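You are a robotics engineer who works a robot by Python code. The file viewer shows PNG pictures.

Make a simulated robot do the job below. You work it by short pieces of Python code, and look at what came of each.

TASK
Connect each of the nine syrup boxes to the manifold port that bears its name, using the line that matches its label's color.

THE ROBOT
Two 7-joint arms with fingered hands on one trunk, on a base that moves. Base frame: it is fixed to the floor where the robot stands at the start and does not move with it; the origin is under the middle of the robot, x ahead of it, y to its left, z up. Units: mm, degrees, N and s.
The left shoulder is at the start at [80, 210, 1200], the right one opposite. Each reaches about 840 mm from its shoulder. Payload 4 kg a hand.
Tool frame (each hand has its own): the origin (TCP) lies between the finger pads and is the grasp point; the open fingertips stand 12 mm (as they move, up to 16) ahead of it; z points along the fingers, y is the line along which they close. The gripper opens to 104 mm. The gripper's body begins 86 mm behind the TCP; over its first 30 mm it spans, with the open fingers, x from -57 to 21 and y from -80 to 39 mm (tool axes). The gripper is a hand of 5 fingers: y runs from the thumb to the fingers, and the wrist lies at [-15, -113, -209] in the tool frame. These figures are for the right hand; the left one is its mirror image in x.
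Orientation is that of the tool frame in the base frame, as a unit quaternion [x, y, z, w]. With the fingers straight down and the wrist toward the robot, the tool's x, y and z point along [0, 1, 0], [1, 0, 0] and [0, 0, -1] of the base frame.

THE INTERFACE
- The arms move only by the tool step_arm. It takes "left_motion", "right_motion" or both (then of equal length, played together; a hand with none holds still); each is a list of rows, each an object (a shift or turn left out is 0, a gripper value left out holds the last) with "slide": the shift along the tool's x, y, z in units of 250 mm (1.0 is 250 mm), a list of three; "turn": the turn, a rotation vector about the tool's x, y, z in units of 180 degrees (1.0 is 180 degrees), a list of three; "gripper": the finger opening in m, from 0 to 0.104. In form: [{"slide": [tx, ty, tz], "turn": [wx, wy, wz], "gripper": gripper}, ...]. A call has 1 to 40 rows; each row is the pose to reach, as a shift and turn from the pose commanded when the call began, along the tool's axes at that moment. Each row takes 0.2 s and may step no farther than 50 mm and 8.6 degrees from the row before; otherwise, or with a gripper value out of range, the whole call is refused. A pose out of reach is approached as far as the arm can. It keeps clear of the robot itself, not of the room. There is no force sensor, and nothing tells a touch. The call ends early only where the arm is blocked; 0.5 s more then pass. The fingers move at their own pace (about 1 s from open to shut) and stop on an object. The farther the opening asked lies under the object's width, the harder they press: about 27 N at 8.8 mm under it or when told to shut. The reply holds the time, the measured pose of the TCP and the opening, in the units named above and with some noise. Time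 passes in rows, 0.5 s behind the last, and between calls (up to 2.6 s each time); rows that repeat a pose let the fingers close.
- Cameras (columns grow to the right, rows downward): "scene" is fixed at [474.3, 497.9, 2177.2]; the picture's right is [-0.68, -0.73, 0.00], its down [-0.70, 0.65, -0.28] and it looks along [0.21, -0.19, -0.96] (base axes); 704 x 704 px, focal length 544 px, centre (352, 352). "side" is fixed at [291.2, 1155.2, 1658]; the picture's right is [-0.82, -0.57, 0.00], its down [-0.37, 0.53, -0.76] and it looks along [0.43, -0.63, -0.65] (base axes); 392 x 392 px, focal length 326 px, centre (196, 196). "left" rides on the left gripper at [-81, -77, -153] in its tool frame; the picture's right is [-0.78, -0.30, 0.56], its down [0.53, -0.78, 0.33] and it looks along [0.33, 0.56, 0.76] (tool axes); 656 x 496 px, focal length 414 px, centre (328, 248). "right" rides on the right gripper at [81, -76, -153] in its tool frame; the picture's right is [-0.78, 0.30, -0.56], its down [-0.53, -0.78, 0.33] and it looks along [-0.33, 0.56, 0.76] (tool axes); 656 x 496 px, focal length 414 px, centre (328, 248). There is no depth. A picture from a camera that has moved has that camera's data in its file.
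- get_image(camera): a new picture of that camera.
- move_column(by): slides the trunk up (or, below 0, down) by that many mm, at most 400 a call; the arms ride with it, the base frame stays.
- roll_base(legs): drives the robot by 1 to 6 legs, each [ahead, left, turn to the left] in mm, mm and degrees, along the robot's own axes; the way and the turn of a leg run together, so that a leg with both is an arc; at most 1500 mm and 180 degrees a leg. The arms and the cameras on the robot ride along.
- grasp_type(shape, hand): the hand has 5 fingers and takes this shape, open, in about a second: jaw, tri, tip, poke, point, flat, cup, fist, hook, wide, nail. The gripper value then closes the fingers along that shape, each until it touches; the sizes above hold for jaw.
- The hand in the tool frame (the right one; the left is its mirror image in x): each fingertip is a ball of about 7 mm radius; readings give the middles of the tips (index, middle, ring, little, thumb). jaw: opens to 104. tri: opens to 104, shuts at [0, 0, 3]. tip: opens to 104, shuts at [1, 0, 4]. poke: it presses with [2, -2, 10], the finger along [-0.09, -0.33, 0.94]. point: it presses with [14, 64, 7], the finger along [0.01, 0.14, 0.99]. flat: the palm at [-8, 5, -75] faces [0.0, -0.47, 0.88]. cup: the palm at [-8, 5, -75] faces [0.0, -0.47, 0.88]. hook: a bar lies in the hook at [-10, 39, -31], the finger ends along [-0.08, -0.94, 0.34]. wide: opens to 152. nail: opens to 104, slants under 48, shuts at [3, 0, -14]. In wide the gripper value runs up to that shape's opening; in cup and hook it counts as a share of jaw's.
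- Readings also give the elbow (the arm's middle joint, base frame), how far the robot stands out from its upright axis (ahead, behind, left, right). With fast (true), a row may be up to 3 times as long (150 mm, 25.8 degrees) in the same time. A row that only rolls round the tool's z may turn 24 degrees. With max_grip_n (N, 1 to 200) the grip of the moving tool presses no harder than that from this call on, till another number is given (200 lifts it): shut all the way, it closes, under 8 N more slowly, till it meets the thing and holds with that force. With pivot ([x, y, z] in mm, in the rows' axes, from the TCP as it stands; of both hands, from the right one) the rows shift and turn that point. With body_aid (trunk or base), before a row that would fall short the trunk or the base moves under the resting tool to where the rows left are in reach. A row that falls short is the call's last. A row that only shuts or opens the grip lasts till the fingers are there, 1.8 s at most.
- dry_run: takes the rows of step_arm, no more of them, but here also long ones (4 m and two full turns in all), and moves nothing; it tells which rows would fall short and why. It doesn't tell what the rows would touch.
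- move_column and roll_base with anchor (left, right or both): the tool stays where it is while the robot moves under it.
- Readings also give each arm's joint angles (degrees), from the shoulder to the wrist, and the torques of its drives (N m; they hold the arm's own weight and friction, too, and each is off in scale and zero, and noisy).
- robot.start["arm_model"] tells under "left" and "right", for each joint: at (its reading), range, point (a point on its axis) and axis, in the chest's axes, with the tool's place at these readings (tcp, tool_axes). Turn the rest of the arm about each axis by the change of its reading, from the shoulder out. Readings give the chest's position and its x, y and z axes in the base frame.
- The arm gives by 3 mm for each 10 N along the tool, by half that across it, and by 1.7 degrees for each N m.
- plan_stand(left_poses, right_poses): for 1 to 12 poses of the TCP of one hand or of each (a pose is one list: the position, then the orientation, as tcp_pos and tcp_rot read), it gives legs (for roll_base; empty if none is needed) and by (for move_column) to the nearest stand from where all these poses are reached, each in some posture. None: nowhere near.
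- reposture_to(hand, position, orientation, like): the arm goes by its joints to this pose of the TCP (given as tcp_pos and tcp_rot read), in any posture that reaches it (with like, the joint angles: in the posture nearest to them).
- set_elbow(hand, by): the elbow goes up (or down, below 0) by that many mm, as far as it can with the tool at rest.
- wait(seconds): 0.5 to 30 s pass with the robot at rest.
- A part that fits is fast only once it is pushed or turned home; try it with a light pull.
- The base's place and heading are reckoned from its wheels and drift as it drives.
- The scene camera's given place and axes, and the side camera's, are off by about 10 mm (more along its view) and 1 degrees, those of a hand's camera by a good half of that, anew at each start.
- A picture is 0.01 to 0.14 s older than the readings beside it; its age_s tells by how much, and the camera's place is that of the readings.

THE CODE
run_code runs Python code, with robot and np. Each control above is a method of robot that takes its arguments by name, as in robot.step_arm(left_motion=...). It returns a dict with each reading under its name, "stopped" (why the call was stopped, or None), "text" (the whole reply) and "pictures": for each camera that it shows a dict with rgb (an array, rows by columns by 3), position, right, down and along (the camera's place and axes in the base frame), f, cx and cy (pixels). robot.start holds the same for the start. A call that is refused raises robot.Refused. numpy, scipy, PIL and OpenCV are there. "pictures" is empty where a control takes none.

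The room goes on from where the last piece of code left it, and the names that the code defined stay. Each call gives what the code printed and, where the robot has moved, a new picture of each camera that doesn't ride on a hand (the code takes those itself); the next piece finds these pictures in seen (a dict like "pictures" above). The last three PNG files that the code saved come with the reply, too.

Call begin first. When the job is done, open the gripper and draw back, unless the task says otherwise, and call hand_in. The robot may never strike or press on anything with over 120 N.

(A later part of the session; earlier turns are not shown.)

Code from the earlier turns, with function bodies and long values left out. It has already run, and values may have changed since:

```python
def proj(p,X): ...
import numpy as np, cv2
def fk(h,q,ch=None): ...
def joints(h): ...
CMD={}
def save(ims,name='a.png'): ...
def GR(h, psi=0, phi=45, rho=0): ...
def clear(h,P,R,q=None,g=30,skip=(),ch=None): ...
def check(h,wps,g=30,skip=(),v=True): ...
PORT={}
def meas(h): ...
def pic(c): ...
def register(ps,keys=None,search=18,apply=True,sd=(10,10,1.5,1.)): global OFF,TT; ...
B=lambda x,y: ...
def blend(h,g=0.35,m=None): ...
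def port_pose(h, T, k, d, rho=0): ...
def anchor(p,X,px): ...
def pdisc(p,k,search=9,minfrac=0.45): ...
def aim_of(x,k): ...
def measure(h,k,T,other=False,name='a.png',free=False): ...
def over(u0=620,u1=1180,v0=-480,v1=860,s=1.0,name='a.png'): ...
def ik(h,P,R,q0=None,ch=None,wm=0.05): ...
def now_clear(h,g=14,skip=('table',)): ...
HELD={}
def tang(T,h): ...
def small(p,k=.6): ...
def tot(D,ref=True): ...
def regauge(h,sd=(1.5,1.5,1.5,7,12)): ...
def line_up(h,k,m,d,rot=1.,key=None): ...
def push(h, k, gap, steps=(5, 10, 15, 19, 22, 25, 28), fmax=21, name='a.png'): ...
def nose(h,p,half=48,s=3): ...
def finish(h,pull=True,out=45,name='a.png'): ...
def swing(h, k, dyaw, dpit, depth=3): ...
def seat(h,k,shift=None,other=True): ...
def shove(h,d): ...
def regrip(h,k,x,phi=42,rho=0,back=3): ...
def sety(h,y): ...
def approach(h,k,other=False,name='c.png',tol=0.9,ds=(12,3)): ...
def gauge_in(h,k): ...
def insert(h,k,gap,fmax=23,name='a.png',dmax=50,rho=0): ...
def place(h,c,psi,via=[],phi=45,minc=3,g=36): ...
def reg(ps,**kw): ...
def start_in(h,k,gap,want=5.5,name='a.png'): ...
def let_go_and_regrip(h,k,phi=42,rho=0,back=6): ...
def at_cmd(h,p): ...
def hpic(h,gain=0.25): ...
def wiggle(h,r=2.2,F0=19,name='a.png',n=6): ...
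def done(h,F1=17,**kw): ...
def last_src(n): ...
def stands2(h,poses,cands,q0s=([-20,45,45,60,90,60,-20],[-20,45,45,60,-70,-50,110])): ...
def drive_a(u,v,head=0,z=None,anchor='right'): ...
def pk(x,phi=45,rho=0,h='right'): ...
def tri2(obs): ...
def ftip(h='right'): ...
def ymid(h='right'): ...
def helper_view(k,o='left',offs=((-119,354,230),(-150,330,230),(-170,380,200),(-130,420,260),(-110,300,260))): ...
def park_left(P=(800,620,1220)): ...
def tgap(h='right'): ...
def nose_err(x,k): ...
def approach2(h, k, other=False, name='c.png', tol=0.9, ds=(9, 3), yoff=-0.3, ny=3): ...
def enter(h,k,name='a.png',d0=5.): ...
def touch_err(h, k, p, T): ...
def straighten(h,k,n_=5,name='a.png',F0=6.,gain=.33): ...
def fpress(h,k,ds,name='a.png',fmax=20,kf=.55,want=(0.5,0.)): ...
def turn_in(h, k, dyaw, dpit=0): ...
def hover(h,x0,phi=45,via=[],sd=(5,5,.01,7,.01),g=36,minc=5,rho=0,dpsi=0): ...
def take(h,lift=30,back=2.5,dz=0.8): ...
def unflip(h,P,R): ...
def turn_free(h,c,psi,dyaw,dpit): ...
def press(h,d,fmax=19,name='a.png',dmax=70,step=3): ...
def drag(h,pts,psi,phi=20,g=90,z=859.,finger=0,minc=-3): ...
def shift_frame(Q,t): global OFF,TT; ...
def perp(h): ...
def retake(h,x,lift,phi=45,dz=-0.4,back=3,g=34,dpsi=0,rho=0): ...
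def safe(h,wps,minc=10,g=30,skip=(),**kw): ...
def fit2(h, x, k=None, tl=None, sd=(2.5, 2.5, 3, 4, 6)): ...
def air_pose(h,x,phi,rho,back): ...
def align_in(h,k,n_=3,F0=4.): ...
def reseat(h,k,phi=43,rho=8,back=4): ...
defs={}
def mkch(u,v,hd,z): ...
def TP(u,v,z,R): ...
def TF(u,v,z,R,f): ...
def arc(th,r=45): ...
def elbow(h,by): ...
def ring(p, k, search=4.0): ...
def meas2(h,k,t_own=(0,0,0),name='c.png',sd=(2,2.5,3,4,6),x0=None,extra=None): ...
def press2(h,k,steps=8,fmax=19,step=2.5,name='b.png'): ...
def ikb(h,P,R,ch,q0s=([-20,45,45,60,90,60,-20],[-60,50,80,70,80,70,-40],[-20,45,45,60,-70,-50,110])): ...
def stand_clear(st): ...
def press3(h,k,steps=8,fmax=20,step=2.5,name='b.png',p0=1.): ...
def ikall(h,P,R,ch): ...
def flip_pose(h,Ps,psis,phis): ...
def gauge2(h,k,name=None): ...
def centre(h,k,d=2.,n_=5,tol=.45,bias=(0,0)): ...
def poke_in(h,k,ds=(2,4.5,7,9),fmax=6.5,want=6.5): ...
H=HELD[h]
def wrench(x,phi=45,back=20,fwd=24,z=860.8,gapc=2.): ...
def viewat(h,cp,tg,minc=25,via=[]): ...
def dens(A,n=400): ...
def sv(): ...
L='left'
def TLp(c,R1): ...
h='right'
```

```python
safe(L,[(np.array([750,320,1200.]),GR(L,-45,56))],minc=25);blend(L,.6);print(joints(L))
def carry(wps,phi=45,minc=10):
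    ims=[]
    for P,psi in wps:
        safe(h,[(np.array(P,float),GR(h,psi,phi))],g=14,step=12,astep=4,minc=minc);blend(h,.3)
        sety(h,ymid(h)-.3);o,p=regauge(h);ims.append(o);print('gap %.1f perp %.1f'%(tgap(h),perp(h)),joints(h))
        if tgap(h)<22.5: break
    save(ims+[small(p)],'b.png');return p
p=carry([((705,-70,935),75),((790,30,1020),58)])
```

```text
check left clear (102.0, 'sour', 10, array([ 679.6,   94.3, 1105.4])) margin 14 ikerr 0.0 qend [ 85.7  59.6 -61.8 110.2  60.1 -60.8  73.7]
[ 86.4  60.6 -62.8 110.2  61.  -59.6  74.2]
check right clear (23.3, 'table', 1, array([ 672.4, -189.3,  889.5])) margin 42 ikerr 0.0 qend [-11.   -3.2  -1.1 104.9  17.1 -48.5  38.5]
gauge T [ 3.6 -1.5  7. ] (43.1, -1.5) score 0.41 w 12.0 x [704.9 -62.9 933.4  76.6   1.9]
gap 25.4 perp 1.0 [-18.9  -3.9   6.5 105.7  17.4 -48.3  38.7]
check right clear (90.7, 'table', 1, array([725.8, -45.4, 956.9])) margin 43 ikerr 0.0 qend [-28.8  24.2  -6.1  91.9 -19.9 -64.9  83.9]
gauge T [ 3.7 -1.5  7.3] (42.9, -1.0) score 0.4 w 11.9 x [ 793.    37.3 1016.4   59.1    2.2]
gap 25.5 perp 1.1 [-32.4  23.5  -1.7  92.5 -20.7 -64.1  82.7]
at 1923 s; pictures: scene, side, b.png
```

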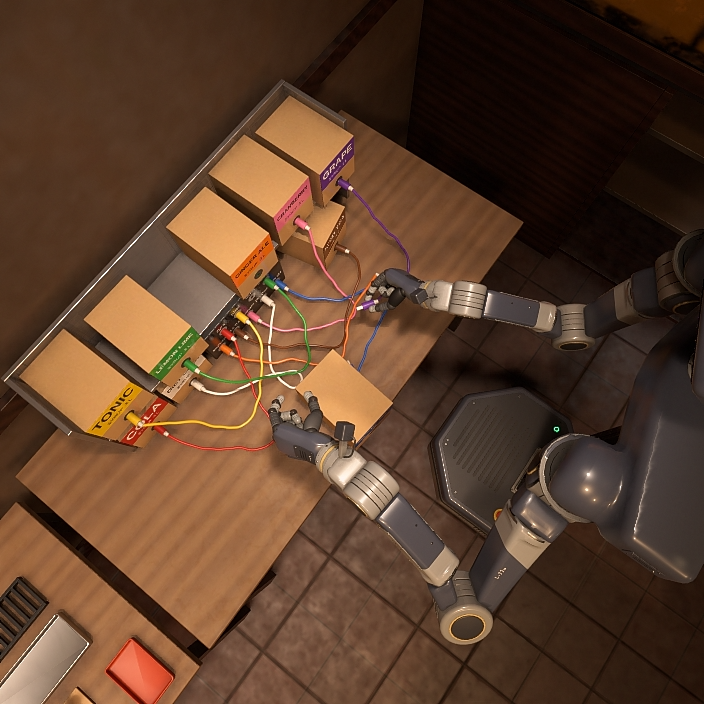

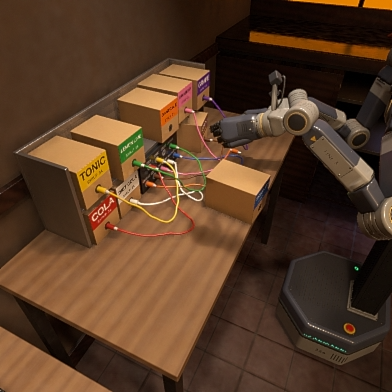

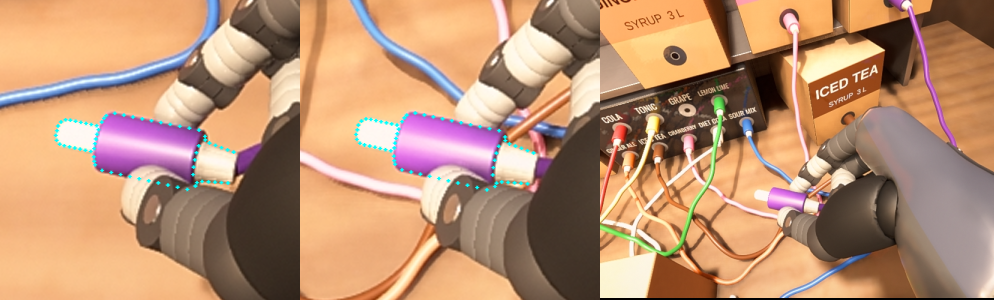

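```python
import inspect
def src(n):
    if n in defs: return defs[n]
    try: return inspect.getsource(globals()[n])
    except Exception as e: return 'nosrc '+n
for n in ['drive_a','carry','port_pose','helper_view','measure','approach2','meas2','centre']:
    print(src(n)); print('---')
print(H['T'])
```

```text
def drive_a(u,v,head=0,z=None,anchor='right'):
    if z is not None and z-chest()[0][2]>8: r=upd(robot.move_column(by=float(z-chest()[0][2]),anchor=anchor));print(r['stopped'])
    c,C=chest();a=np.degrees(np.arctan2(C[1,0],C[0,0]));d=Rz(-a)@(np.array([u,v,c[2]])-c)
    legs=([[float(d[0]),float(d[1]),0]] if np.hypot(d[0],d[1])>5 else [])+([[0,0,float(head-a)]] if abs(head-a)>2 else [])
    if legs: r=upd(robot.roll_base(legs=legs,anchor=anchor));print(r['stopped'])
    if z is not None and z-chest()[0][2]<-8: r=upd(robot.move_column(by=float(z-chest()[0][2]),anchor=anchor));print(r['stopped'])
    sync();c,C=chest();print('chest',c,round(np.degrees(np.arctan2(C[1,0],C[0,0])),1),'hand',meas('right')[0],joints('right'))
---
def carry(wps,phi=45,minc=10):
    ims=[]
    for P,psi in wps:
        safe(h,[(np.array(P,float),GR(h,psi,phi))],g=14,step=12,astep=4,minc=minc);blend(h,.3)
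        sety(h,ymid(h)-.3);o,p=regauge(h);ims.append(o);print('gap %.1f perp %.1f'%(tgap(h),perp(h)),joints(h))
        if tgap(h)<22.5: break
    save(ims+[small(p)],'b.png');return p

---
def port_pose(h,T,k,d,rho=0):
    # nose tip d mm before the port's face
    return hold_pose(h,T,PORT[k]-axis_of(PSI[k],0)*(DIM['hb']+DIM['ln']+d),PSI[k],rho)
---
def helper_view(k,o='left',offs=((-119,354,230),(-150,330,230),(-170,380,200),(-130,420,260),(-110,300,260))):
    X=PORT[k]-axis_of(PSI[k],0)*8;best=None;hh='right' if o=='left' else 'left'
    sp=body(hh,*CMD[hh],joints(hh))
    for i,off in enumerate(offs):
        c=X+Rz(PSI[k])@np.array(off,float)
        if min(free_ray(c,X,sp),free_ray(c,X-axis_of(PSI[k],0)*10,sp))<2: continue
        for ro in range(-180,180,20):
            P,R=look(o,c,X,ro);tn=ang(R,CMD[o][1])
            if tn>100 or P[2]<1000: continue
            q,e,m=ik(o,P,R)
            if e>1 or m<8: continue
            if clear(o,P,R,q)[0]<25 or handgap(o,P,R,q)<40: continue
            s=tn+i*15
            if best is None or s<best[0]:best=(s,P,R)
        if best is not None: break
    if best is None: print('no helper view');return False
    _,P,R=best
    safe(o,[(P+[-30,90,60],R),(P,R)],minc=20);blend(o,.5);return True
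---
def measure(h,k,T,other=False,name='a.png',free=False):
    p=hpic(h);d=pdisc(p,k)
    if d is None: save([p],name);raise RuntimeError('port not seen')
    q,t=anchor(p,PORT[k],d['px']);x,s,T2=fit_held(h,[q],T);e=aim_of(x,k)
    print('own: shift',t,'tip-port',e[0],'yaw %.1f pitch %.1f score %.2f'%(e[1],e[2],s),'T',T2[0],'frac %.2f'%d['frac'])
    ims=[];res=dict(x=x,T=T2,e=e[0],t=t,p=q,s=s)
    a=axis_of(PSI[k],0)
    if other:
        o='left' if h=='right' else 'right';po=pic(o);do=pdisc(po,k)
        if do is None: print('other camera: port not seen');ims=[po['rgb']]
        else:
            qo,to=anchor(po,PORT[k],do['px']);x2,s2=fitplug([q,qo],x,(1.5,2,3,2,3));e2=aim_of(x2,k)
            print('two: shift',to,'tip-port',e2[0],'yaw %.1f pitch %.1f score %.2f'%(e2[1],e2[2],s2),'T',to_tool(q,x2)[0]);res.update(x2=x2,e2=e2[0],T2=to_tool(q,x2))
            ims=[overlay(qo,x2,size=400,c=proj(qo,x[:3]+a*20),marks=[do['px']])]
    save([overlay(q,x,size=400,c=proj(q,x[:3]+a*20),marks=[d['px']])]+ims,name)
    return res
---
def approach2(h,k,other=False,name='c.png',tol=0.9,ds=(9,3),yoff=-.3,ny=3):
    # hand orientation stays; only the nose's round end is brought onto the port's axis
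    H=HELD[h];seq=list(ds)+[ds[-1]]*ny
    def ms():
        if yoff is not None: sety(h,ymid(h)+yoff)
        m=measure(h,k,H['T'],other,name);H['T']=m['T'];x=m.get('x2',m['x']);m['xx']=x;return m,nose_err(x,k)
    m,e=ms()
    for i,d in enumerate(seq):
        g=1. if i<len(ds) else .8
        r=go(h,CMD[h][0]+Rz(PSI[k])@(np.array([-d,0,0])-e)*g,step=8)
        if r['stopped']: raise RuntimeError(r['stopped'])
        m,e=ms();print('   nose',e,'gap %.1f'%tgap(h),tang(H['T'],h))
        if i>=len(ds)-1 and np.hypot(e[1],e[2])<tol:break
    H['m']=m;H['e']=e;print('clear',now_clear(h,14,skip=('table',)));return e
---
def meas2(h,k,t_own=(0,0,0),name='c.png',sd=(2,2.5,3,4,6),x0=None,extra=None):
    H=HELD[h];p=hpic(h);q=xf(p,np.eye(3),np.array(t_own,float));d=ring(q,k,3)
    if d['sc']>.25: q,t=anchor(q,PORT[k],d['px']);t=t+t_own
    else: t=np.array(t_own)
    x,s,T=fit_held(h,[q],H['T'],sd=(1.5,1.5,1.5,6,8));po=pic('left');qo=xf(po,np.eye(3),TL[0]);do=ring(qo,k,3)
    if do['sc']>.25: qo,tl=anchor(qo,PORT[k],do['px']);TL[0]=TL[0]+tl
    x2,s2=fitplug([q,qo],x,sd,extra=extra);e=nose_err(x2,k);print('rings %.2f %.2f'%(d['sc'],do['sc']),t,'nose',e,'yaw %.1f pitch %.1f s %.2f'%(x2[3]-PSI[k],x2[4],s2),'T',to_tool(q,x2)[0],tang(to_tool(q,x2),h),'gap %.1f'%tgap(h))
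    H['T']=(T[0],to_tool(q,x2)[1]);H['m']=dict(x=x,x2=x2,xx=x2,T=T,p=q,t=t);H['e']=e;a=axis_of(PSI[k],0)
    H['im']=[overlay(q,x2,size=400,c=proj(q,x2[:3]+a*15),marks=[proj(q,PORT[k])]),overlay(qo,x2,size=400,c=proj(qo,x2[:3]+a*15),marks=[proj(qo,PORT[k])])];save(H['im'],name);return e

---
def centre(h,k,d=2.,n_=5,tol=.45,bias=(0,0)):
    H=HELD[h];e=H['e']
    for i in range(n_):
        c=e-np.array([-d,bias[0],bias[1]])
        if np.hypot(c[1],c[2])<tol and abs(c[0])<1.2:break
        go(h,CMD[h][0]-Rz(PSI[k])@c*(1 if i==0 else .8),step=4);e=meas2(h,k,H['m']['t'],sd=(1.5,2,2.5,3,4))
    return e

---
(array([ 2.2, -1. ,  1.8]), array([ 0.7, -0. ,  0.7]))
at 1923 s; pictures: none, as the robot has not moved
```

```python
H=HELD[h];print(H['T'],meas(h),joints(h),tgap(h))
print(stand_clear((300,120,0,1335)) if True else '')
drive_a(300,120,0,1335)
print(joints(h),joints(L),meas(L)[0],tgap(h))
```

```text
(array([ 3.7, -1.5,  7.3]), array([ 0.7, -0. ,  0.7])) (array([ 791. ,   29.1, 1018.6]), array([[ 0.4,  0.8,  0.4],
       [ 0.6, -0.5,  0.6],
       [ 0.7,  0. , -0.7]])) [-32.4  23.5  -1.7  92.5 -20.7 -64.1  82.7] 25.5
{'left': ((211.3, 'lemon', 1), array([ 825.,  475., 1245.]), array([ 376.,  588., 1179.])), 'right': ((78.3, 'sour', 2), array([ 860.,  184., 1065.]), array([ 463.,  -37., 1052.]))}
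None
None
chest [ 301.9  122.  1334.2] 0.7 hand [ 792.3   32.  1018.5] [-20.4  -4.2   9.5 113.9   0.4 -54.   59.6]
[-20.4  -4.2   9.5 113.9   0.4 -54.   59.6] [ 86.3  60.9 -62.8 110.3  61.  -59.7  74.5] [ 825.3  482.8 1244. ] 25.5
at 1928 s; pictures: scene, side
```

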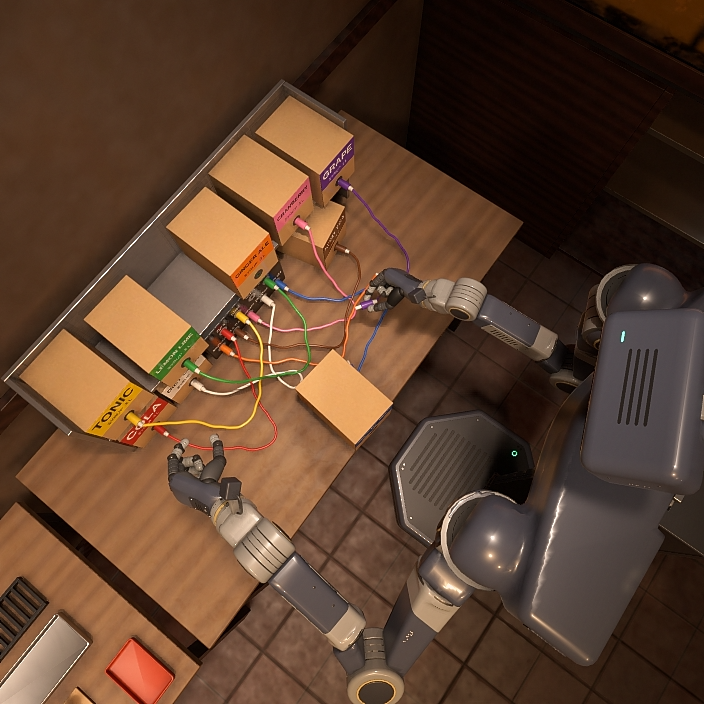

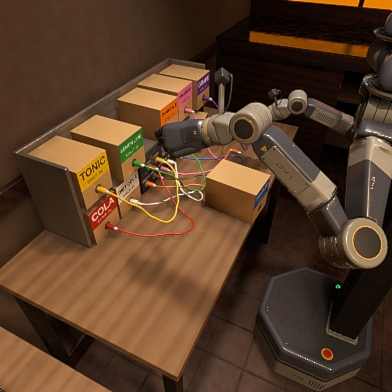

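```python
p=carry([((830,70,1040),38),((870,110,1045),20)])
print(now_clear(h))
```

```text
check right clear (92.6, 'sour', 2, array([ 830.,   70., 1040.])) margin 36 ikerr 0.0 qend [-28.2   9.4  -1.7 105.  -33.7 -69.7  97.2]
gauge T [ 4.  -1.5  7.2] (42.2, 0.5) score 0.42 w 11.4 x [ 835.6   76.  1037.8   37.4    2.7]
gap 25.5 perp 0.9 [-30.    9.7  -0.1 105.2 -34.1 -70.3  97.2]
check right clear (85.0, 'sour', 2, array([ 850.1,   90. , 1042.5])) margin 30 ikerr 0.0 qend [-35.7  26.9  -4.6  83.9 -48.  -84.9 119.6]
gauge T [ 3.9 -1.5  7. ] (42.2, 0.3) score 0.44 w 11.4 x [ 877.7  114.3 1042.8   19.8    2.9]
gap 25.5 perp 0.8 [-37.4  26.9  -2.4  84.1 -48.7 -84.5 119.2]
(85.6, 'sour', 7)
at 1932 s; pictures: scene, side, b.png
```

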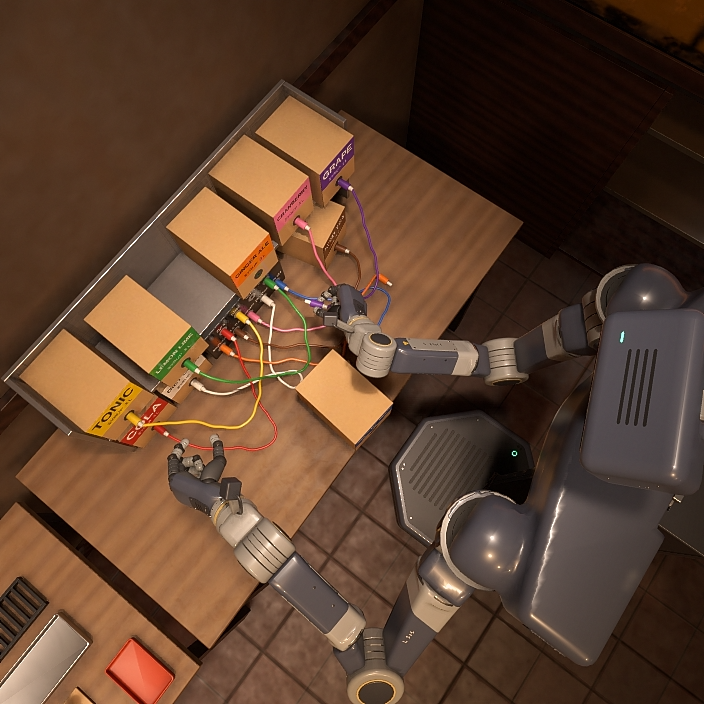

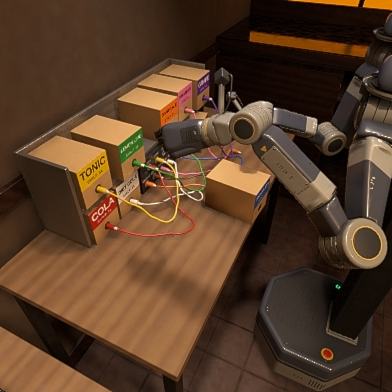

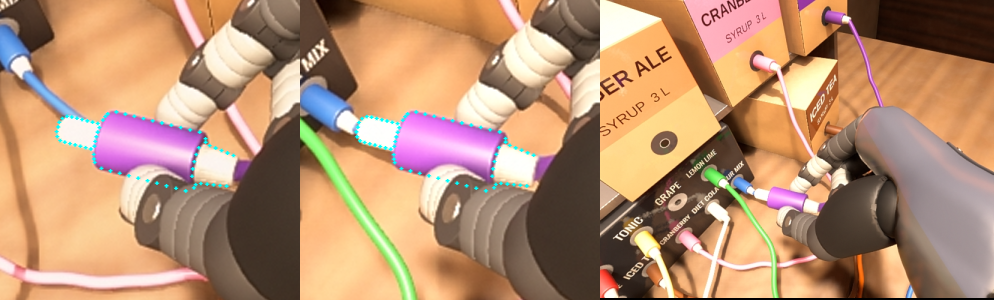

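```python
k='m_grape'
for st in [(360,400,0,1335),(360,450,0,1335),(340,420,0,1335)]:
    print(st,stand_clear(st))
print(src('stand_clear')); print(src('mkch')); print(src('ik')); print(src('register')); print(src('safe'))
```

```text
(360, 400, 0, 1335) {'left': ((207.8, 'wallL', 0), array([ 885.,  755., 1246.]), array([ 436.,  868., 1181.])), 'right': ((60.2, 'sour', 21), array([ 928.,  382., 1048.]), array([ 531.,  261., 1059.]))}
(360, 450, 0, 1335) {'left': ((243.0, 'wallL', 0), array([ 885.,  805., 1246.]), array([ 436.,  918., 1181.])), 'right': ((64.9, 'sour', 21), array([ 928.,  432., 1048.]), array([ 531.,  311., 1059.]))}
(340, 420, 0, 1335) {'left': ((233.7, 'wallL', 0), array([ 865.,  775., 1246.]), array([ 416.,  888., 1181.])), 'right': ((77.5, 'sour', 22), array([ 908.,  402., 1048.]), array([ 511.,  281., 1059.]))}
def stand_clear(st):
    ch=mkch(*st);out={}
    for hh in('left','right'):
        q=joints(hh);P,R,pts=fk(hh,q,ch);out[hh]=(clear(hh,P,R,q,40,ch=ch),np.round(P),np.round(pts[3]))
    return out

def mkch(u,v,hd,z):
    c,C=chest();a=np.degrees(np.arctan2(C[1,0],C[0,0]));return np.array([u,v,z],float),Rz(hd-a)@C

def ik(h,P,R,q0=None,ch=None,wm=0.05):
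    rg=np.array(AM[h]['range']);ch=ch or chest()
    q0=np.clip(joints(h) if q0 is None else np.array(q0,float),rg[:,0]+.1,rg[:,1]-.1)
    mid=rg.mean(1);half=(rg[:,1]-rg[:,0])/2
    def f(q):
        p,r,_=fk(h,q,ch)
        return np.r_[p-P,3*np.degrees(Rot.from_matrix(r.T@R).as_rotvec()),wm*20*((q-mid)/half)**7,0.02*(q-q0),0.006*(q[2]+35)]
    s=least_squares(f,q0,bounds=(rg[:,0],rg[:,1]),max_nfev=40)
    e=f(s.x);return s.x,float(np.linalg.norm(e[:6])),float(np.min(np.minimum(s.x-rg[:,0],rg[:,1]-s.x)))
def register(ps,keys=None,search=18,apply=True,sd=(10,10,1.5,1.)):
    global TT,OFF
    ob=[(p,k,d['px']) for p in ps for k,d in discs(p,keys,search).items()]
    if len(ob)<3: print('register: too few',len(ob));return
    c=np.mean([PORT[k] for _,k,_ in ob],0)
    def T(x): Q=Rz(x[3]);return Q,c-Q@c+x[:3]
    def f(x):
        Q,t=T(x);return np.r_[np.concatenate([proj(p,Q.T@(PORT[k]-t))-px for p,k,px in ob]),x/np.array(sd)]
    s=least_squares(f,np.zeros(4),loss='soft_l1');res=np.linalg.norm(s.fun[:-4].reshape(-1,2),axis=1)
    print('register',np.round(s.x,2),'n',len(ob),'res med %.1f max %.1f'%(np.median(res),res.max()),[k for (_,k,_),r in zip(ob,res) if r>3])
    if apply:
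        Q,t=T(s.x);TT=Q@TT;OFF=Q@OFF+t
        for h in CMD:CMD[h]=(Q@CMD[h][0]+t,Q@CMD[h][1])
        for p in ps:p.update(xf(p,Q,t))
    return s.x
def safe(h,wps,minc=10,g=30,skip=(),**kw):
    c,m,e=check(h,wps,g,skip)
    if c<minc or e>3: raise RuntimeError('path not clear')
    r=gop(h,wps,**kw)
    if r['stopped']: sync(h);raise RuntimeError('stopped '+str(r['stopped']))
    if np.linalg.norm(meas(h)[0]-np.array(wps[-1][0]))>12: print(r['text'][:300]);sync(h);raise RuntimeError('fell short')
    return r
at 1932 s; pictures: none, as the robot has not moved
```

```python
T=H['T']
for st in [(360,300,0,1335),(360,350,0,1335),(360,400,0,1335),(360,450,0,1335)]:
    ch=mkch(*st)
    out=[]
    for kk,d in (('m_grape',22),('m_grape',-13),('b_ginger',22),('b_ginger',-13)):
        P,R=port_pose(h,T,kk,d);q,e,m=ik(h,P,R,ch=ch);out.append((round(e,1),round(m),clear(h,P,R,q,14,ch=ch)[:2],np.round(q)))
    P,R=CMD[h];q,e,m=ik(h,P,R,ch=ch)
    print(st,'now',round(e,1),round(m),clear(h,P,R,q,14,ch=ch))
    for o in out: print('   ',o)
```

```text
(360, 300, 0, 1335) now 0.0 34 (85.6, 'sour', 7)
    (0.0, 35, (41.3, 'rack'), array([-26.,  33.,   1.,  57., -53., -76., 137.]))
    (0.0, 33, (6.3, 'rack'), array([-23.,  40.,   0.,  46., -53., -73., 139.]))
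    (0.0, 28, (42.3, 'ginger'), array([-25.,  33.,   3.,  76., -52., -87., 121.]))
    (0.0, 31, (7.3, 'ginger'), array([-22.,  39.,   3.,  67., -51., -84., 122.]))
(360, 350, 0, 1335) now 0.0 32 (85.6, 'sour', 7)
    (0.0, 41, (36.1, 'sour'), array([-21.,  29.,   3.,  63., -52., -72., 131.]))
    (0.0, 39, (6.3, 'rack'), array([-18.,  36.,   2.,  52., -52., -69., 133.]))
    (0.0, 32, (38.9, 'sour'), array([-19.,  30.,   5.,  80., -50., -83., 115.]))
    (0.0, 35, (7.3, 'ginger'), array([-17.,  36.,   4.,  71., -50., -80., 116.]))
(360, 400, 0, 1335) now 0.0 33 (85.6, 'sour', 7)
    (0.0, 47, (32.0, 'sour'), array([-16.,  26.,   5.,  66., -51., -68., 125.]))
    (0.0, 45, (6.3, 'rack'), array([-13.,  33.,   3.,  56., -51., -65., 127.]))
    (0.0, 37, (40.9, 'sour'), array([-14.,  28.,   7.,  83., -47., -78., 109.]))
    (0.0, 39, (7.3, 'ginger'), array([-12.,  34.,   6.,  74., -47., -76., 111.]))
(360, 450, 0, 1335) now 0.0 34 (85.6, 'sour', 7)
    (0.0, 53, (30.4, 'sour'), array([-10.,  25.,   7.,  68., -49., -62., 119.]))
    (0.0, 51, (6.3, 'rack'), array([ -8.,  32.,   5.,  59., -50., -60., 121.]))
    (0.0, 41, (42.3, 'ginger'), array([ -8.,  27.,   9.,  84., -44., -74., 103.]))
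    (0.0, 44, (7.3, 'ginger'), array([ -7.,  33.,   8.,  75., -44., -71., 105.]))
at 1932 s; pictures: none, as the robot has not moved
```

```python
drive_a(360,410,0,1335)
pa=hpic(h)
safe(h,[(np.array([915,150,1040.]),GR(h,5,43))],g=14,step=12,astep=4);blend(h,.3)
sety(h,ymid(h)-.3);o,pb=regauge(h)
register([pa,pb],keys=['m_grape','b_ginger'],search=22,sd=(10,10,.7,.3))
print(tgap(h),joints(h))
im=pb['rgb'].copy()
for kk in PORT:
    x=proj(pb,PORT[kk]);cv2.circle(im,(int(round(x[0])),int(round(x[1]))),3,(0,255,255),1)
save([im,o],'b.png')
```

```text
None
chest [ 363.7  413.9 1334.6] 0.3 hand [ 876.7  112.9 1045.9] [ -8.5   0.9  18.1 115.2 -16.5 -62.6  76.8]
check right clear (62.4, 'sour', 22, array([ 915.,  150., 1040.])) margin 38 ikerr 0.0 qend [-14.3  13.3   7.3 101.6 -41.3 -76.6 102.4]
gauge T [ 3.6 -1.4  7.1] (42.2, -2.0) score 0.42 w 12.3 x [ 922.   153.1 1037.2    6.9    0.7]
register [-0.4 -2.9 -0.3  0. ] n 4 res med 1.4 max 1.6 []
25.3 [-17.7  13.2  10.8 102.3 -41.9 -76.6 101.8]
at 1940 s; pictures: scene, side, b.png
```

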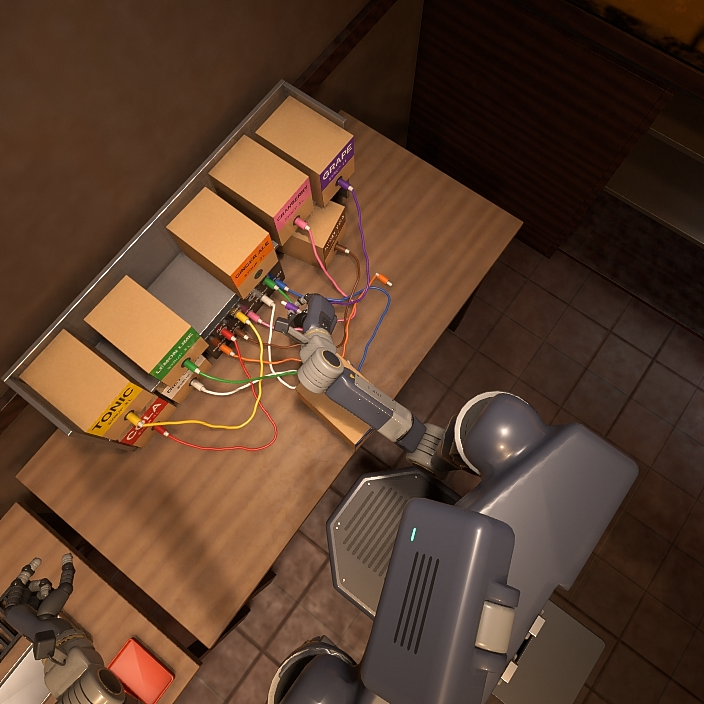

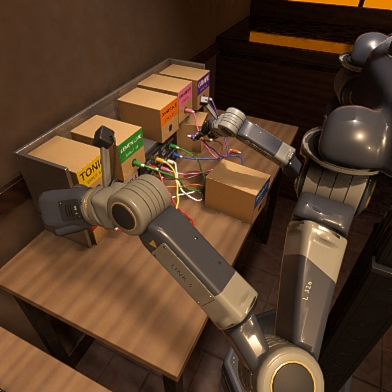

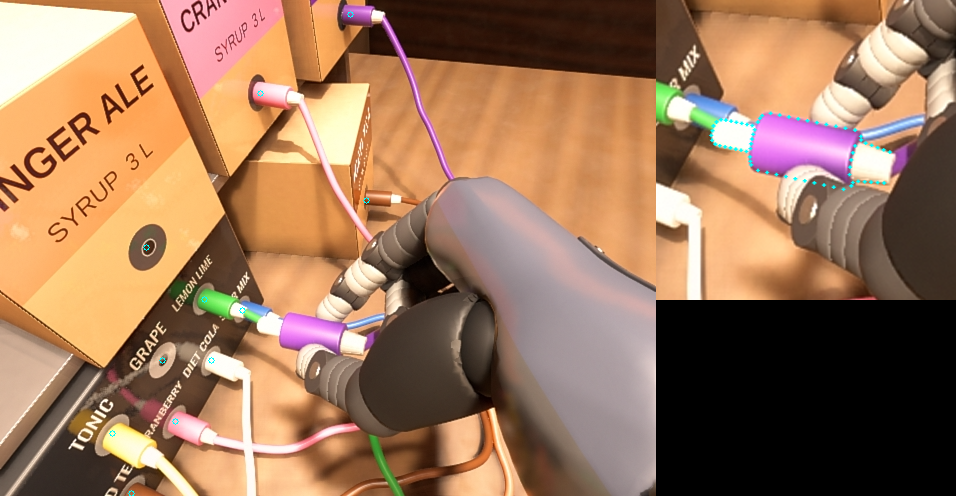

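```python
T=H['T']
P,R=port_pose(h,T,k,22)
print(P)
safe(h,[(P+[-25,0,45],R),(P,R)],g=14,step=10,astep=4,minc=8);blend(h,.3)
print(helper_view(k))
sety(h,ymid(h)-.3);m=measure(h,k,T,True,'c.png');H['T']=m['T'];print(tgap(h))
save([pic(h),pic(L)],'a.png')
```

```text
[992.2 165.5 946.1]
check right clear (30.2, 'sour', 22, array([992.2, 165.5, 946.1])) margin 39 ikerr 0.0 qend [-12.6  25.6   1.9  67.4 -50.2 -69.6 126.5]
check left clear (60.7, 'lemon', 5, array([ 915.1,  389.9, 1037.5])) margin 23 ikerr 0.0 qend [ 30.8  38.8 -58.9  70.8  83.2 -53.5  50.8]
True
own: shift [-0.  -1.6  0.7] tip-port [-22.6  -2.6   2.6] yaw -0.8 pitch 2.9 score 0.41 T [ 4.2 -1.3  6.8] frac 1.00
two: shift [ 0.9  1.3 -1.5] tip-port [-21.9  -3.6   0.3] yaw -1.2 pitch 1.8 score 0.34 T [ 3.5 -0.5  8.6]
25.6
at 1946 s; pictures: scene, side, c.png, a.png
```

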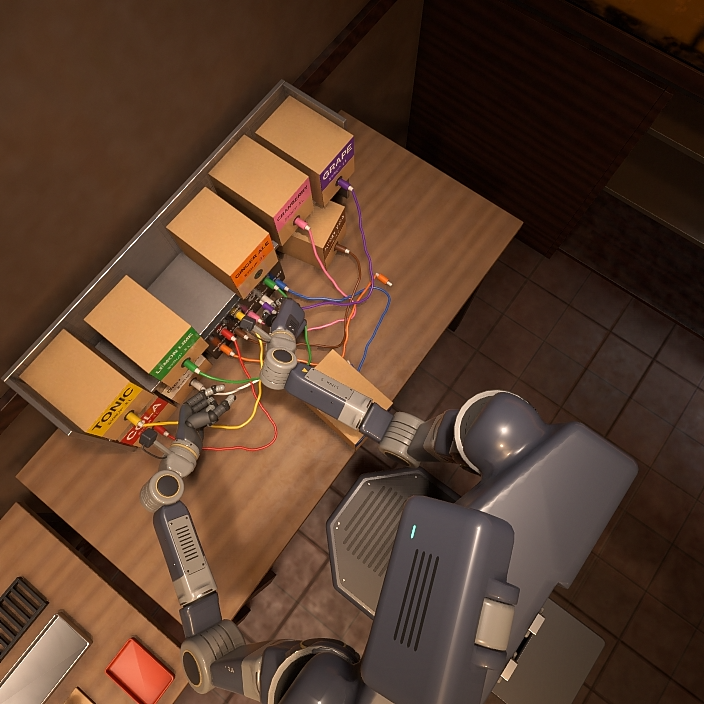

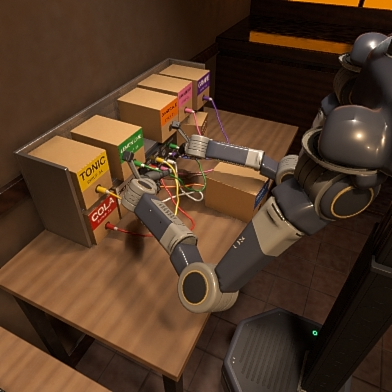

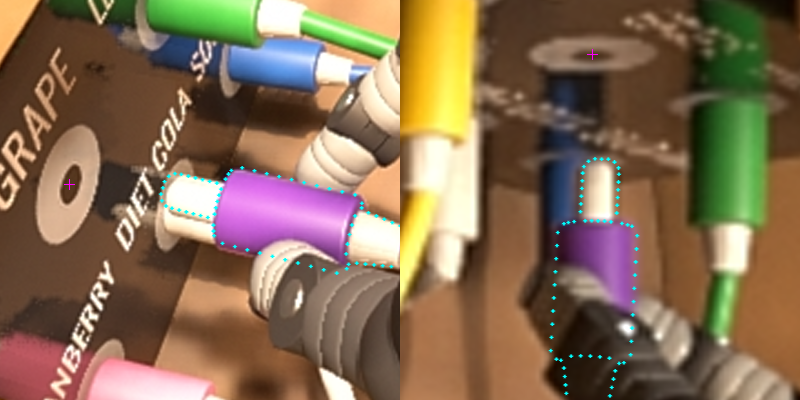

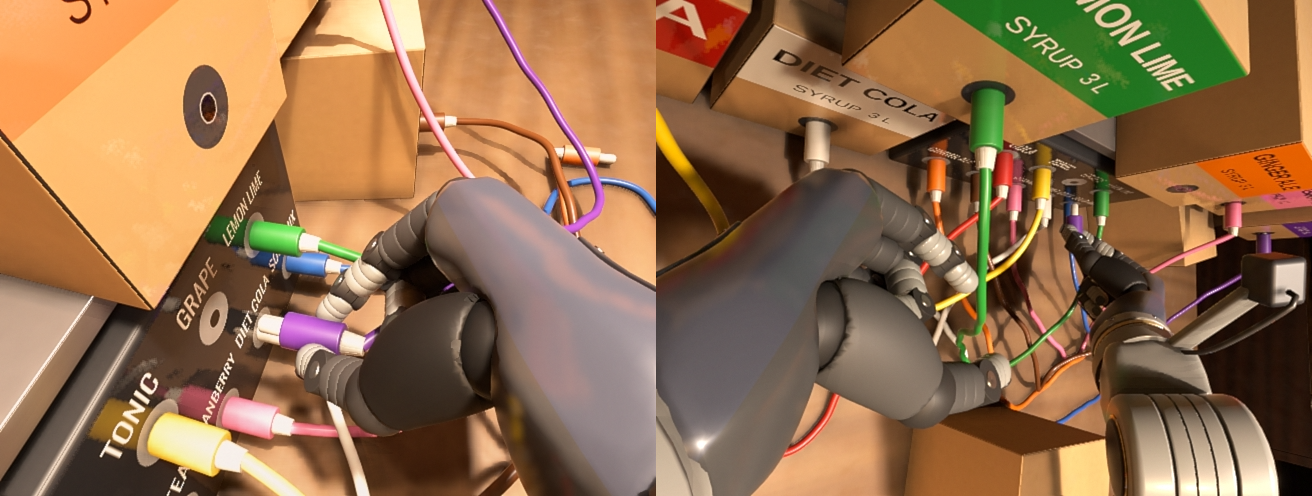

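```python
e=approach2(h,k,other=True,ds=(10,2.5))
e=meas2(h,k,H['m']['t']);e=centre(h,k);print(e,tgap(h))
```

```text
own: shift [ 0.1 -1.4  0.7] tip-port [-22.8  -2.4   3. ] yaw -0.8 pitch 2.7 score 0.41 T [ 4.3 -1.5  6.5] frac 1.00
two: shift [ 0.9  1.3 -1.5] tip-port [-21.9  -3.5   0.5] yaw -1.0 pitch 1.9 score 0.33 T [ 3.5 -0.4  8.7]
own: shift [ 0.4 -0.5  0.4] tip-port [-10.4   2.8  -0.3] yaw -0.6 pitch -0.7 score 0.41 T [ 3.6 -1.6  6.9] frac 1.00
two: shift [ 0.9  1.3 -1.6] tip-port [-10.4   2.9  -0.2] yaw -0.5 pitch -0.7 score 0.32 T [ 3.7 -1.6  6.8]
   nose [-10.4   2.9  -0.1] gap 25.6 (43.0, -1.0)
own: shift [ 1.3 -0.6  0.9] tip-port [-1.1  0.   0.4] yaw -0.4 pitch -0.8 score 0.40 T [ 3.7 -1.5  6.8] frac 0.90
two: shift [ 1.2  1.6 -1.8] tip-port [-1.3  0.3  1.1] yaw -0.4 pitch -0.9 score 0.30 T [ 4.  -1.7  6.2]
   nose [-1.3  0.4  1.1] gap 25.6 (43.1, -1.2)
own: shift [ 1.2 -0.5  0.8] tip-port [-1.9 -0.8 -0.1] yaw -1.2 pitch -0.4 score 0.40 T [ 3.8 -1.5  6.9] frac 0.89
two: shift [ 1.   1.4 -1.6] tip-port [-2.  -0.6  0.2] yaw -1.2 pitch -0.4 score 0.30 T [ 4.  -1.7  6.6]
   nose [-2.  -0.6  0.3] gap 25.6 (42.7, -0.3)
clear (22.8, 'rack', 0)
rings 0.87 0.75 [ 1.2 -0.3  0.7] nose [-2.  -0.5  0.6] yaw -1.3 pitch -0.3 s 0.30 T [ 4.2 -1.8  6.4] (42.6, -0.2) gap 25.6
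rings 0.86 0.80 [ 0.9 -0.4  0.6] nose [-2.  -0.6 -0.1] yaw -1.1 pitch 0.2 s 0.29 T [ 4.  -1.5  7.1] (42.1, -0.4) gap 25.6
rings 0.87 0.78 [ 0.8 -0.5  0.6] nose [-2.2 -0.6 -0.2] yaw -1.2 pitch -0.2 s 0.30 T [ 3.8 -1.4  7.1] (42.5, -0.3) gap 25.6
rings 0.85 0.78 [ 0.6 -0.5  0.5] nose [-2.4 -0.4  0.2] yaw -1.3 pitch -0.3 s 0.29 T [ 4.  -1.6  6.9] (42.6, -0.3) gap 25.6
[-2.4 -0.4  0.2] 25.6
at 1950 s; pictures: scene, side, c.png
```

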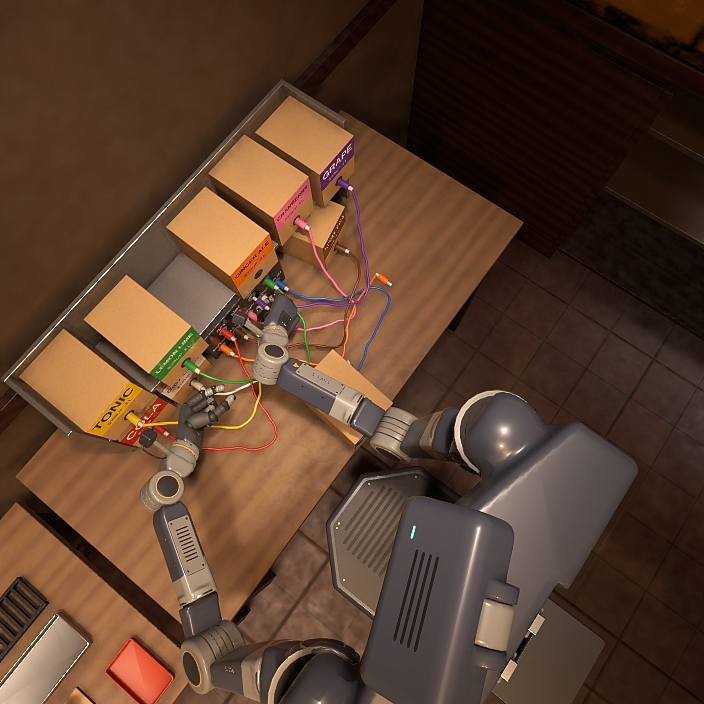

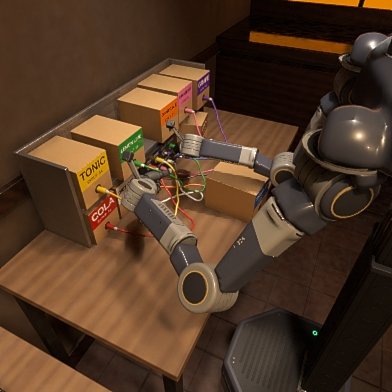

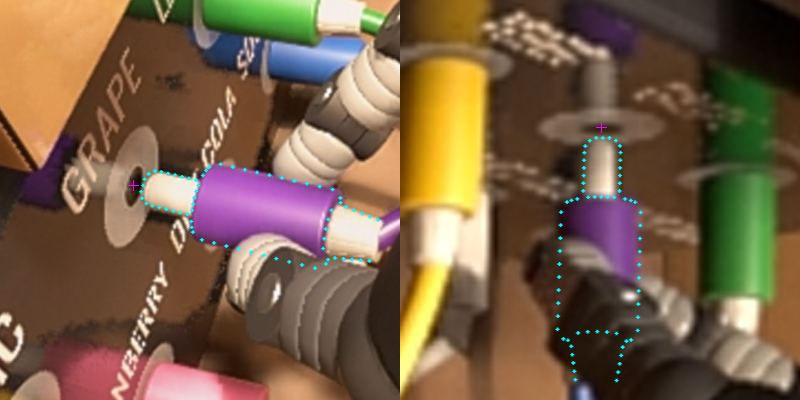

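```python
e,F=poke_in(h,k);print(e,F,tgap(h))
```

```text
cmd 2 adv 1.4 F [-2.4  0.3  1.1]
rings 0.88 0.79 [-1.1 -0.4 -0.3] nose [-0.1 -0.3 -0.7] yaw -1.3 pitch -0.4 s 0.29 T [ 3.7 -1.5  7. ] (42.7, -0.2) gap 25.6
cmd 4.5 adv 1.2 F [ 6.7 -0.5 -1.6]
rings 0.87 0.79 [-1.5 -1.2 -0.1] nose [ 0.4 -0.3 -0.7] yaw 0.3 pitch -1.4 s 0.28 T [ 3.5 -1.7  5.7] (43.6, -1.9) gap 25.2
[ 0.4 -0.3 -0.7] [ 6.7 -0.5 -1.6] 25.2
at 1951 s; pictures: scene, side, c.png, b.png
```

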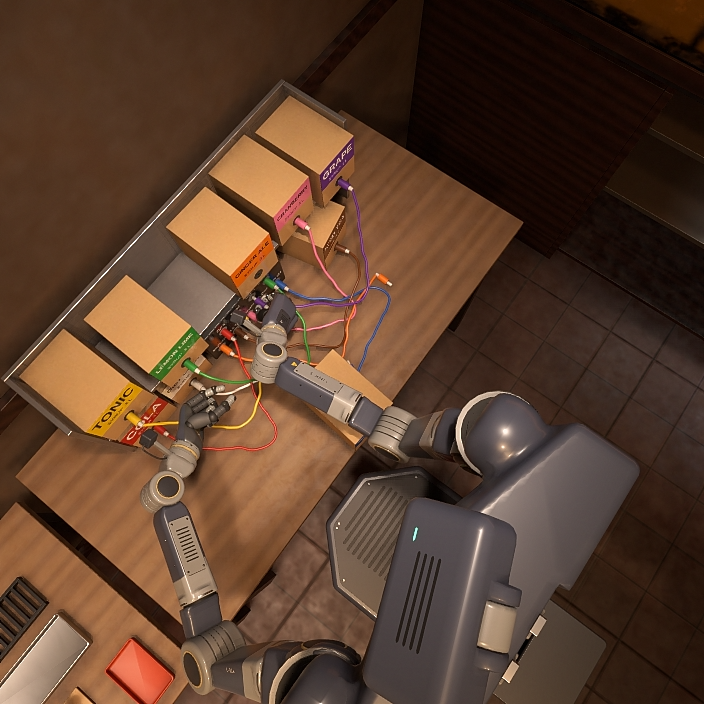

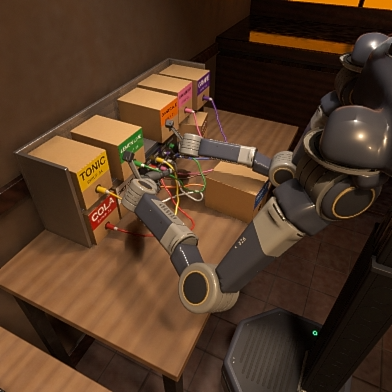

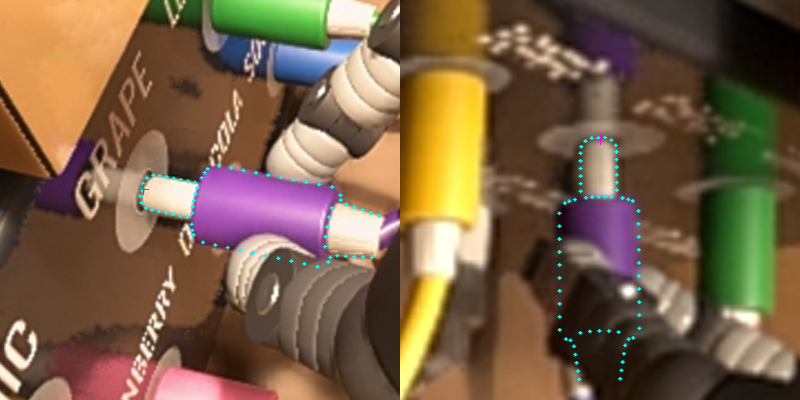

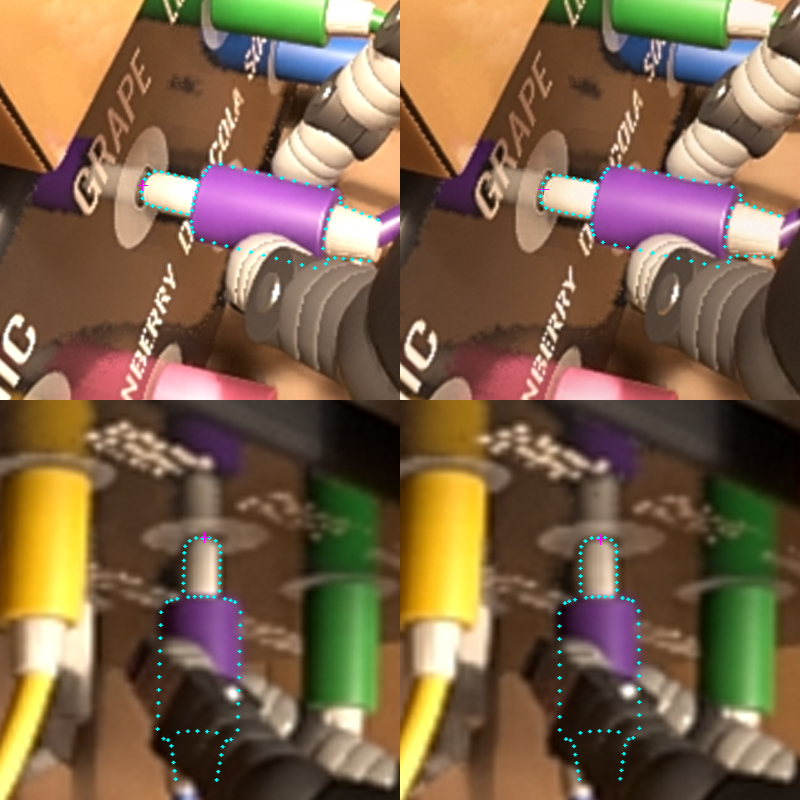

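```python
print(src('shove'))
F=shove(h,-1.2);e=meas2(h,k,H['m']['t'],sd=(1.5,2,2.5,3,4));e=centre(h,k,d=1.5,tol=.35,bias=(0.1,0.6));print(e)
e,F=poke_in(h,k);print(e,F,tgap(h))
```

```text
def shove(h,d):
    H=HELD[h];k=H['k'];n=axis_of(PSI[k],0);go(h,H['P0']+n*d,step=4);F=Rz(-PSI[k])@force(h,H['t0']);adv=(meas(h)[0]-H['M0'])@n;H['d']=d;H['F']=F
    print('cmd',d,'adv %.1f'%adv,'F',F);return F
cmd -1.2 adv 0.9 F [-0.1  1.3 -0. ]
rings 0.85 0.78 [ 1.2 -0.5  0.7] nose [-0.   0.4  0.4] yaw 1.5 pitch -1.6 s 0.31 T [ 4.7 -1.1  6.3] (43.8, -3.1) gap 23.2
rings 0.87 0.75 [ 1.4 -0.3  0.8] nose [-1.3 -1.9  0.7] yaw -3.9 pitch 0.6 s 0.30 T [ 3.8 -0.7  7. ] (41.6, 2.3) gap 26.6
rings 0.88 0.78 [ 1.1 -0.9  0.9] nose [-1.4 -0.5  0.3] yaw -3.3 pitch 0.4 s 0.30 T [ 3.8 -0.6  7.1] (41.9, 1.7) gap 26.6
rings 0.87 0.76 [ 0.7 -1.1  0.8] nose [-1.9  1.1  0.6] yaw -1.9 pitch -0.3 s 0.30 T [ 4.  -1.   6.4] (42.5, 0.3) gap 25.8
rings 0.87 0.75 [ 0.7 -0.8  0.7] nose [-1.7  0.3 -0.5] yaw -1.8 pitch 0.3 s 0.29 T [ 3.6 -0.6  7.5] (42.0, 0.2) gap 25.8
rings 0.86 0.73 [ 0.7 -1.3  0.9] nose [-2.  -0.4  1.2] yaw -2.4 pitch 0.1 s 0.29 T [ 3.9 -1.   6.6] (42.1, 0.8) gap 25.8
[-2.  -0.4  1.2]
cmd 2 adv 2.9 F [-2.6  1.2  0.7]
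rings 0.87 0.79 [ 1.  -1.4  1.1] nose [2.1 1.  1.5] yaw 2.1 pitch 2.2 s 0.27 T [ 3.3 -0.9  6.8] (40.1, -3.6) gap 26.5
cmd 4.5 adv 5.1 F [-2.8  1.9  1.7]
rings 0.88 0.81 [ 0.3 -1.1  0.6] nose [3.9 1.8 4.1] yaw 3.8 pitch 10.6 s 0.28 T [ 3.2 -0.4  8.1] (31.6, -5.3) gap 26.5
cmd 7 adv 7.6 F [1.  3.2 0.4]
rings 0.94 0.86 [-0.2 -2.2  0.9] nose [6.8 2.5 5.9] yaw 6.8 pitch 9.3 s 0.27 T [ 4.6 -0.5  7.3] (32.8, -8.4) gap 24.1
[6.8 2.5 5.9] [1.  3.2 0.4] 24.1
at 1957 s; pictures: scene, side, c.png, b.png
```

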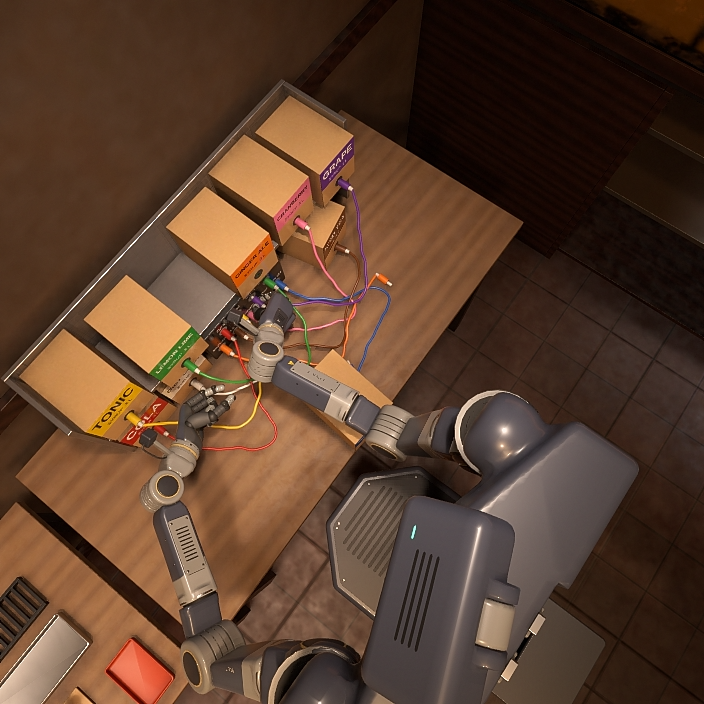

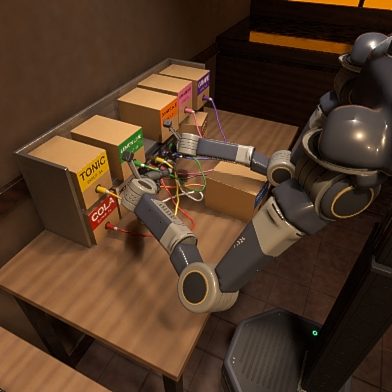

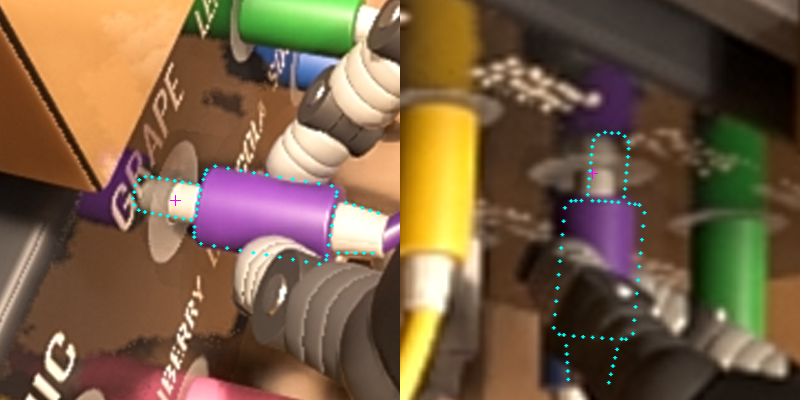

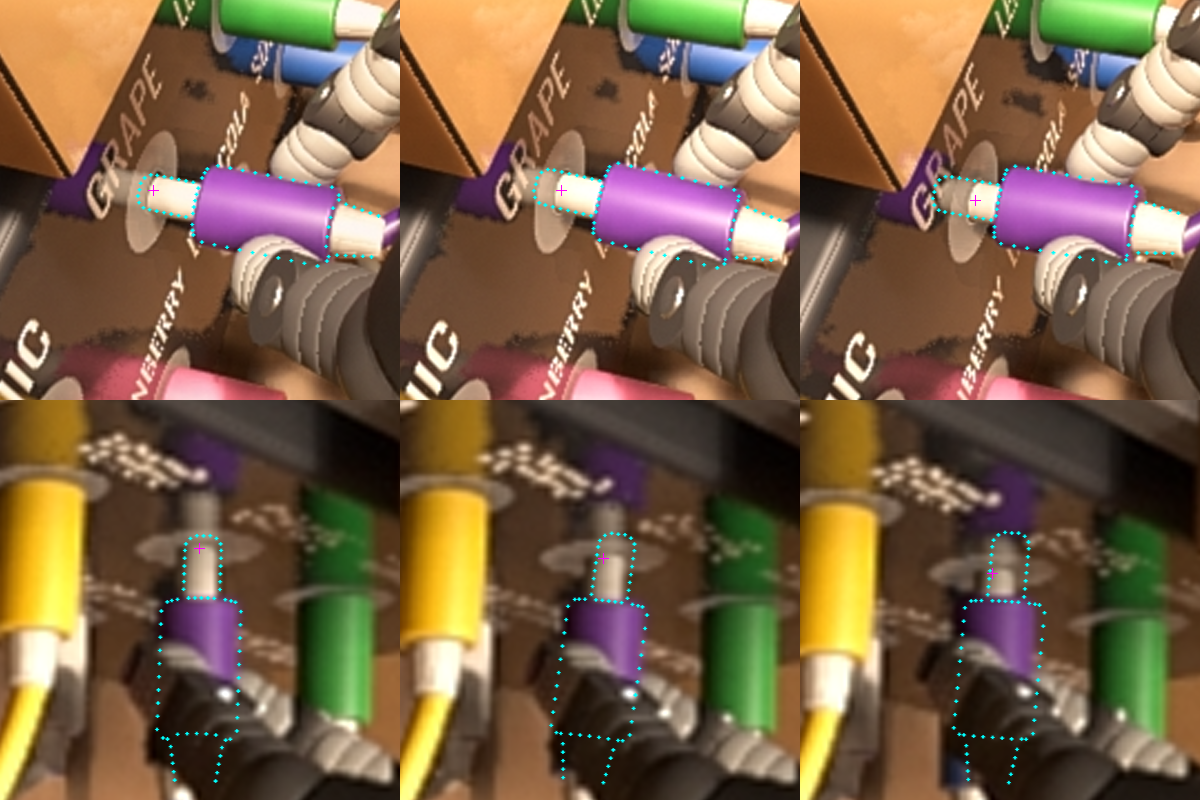

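```python
H['dep']=7
print(gauge2(h,k,'c.png'));print(gauge2(h,k));print(H['Pb'],H['P0'],H['d'],H['F'],tgap(h),ftip(h))
```

```text
gauge2 depth 8.0 yaw 0.3 pitch 4.8 s 0.25 rings 0.93 0.84 [ 0.9 -2.2  1.4]
(np.float64(7.972666914003891), np.float64(0.2794899281211034), np.float64(4.836524422182375))
gauge2 depth 8.0 yaw 0.2 pitch 4.8 s 0.25 rings 0.93 0.85 [ 1.  -2.2  1.4]
(np.float64(8.046054324103112), np.float64(0.2140203541321138), np.float64(4.750673691736212))
[1013.7  168.8  947.1] [1013.7  168.8  947.1] 7 [1.  3.2 0.4] 24.1 (array([ 3.6, 11.4,  4.1]), array([  1. , -12.7,   2.4]), 11.5)
at 1957 s; pictures: c.png
```

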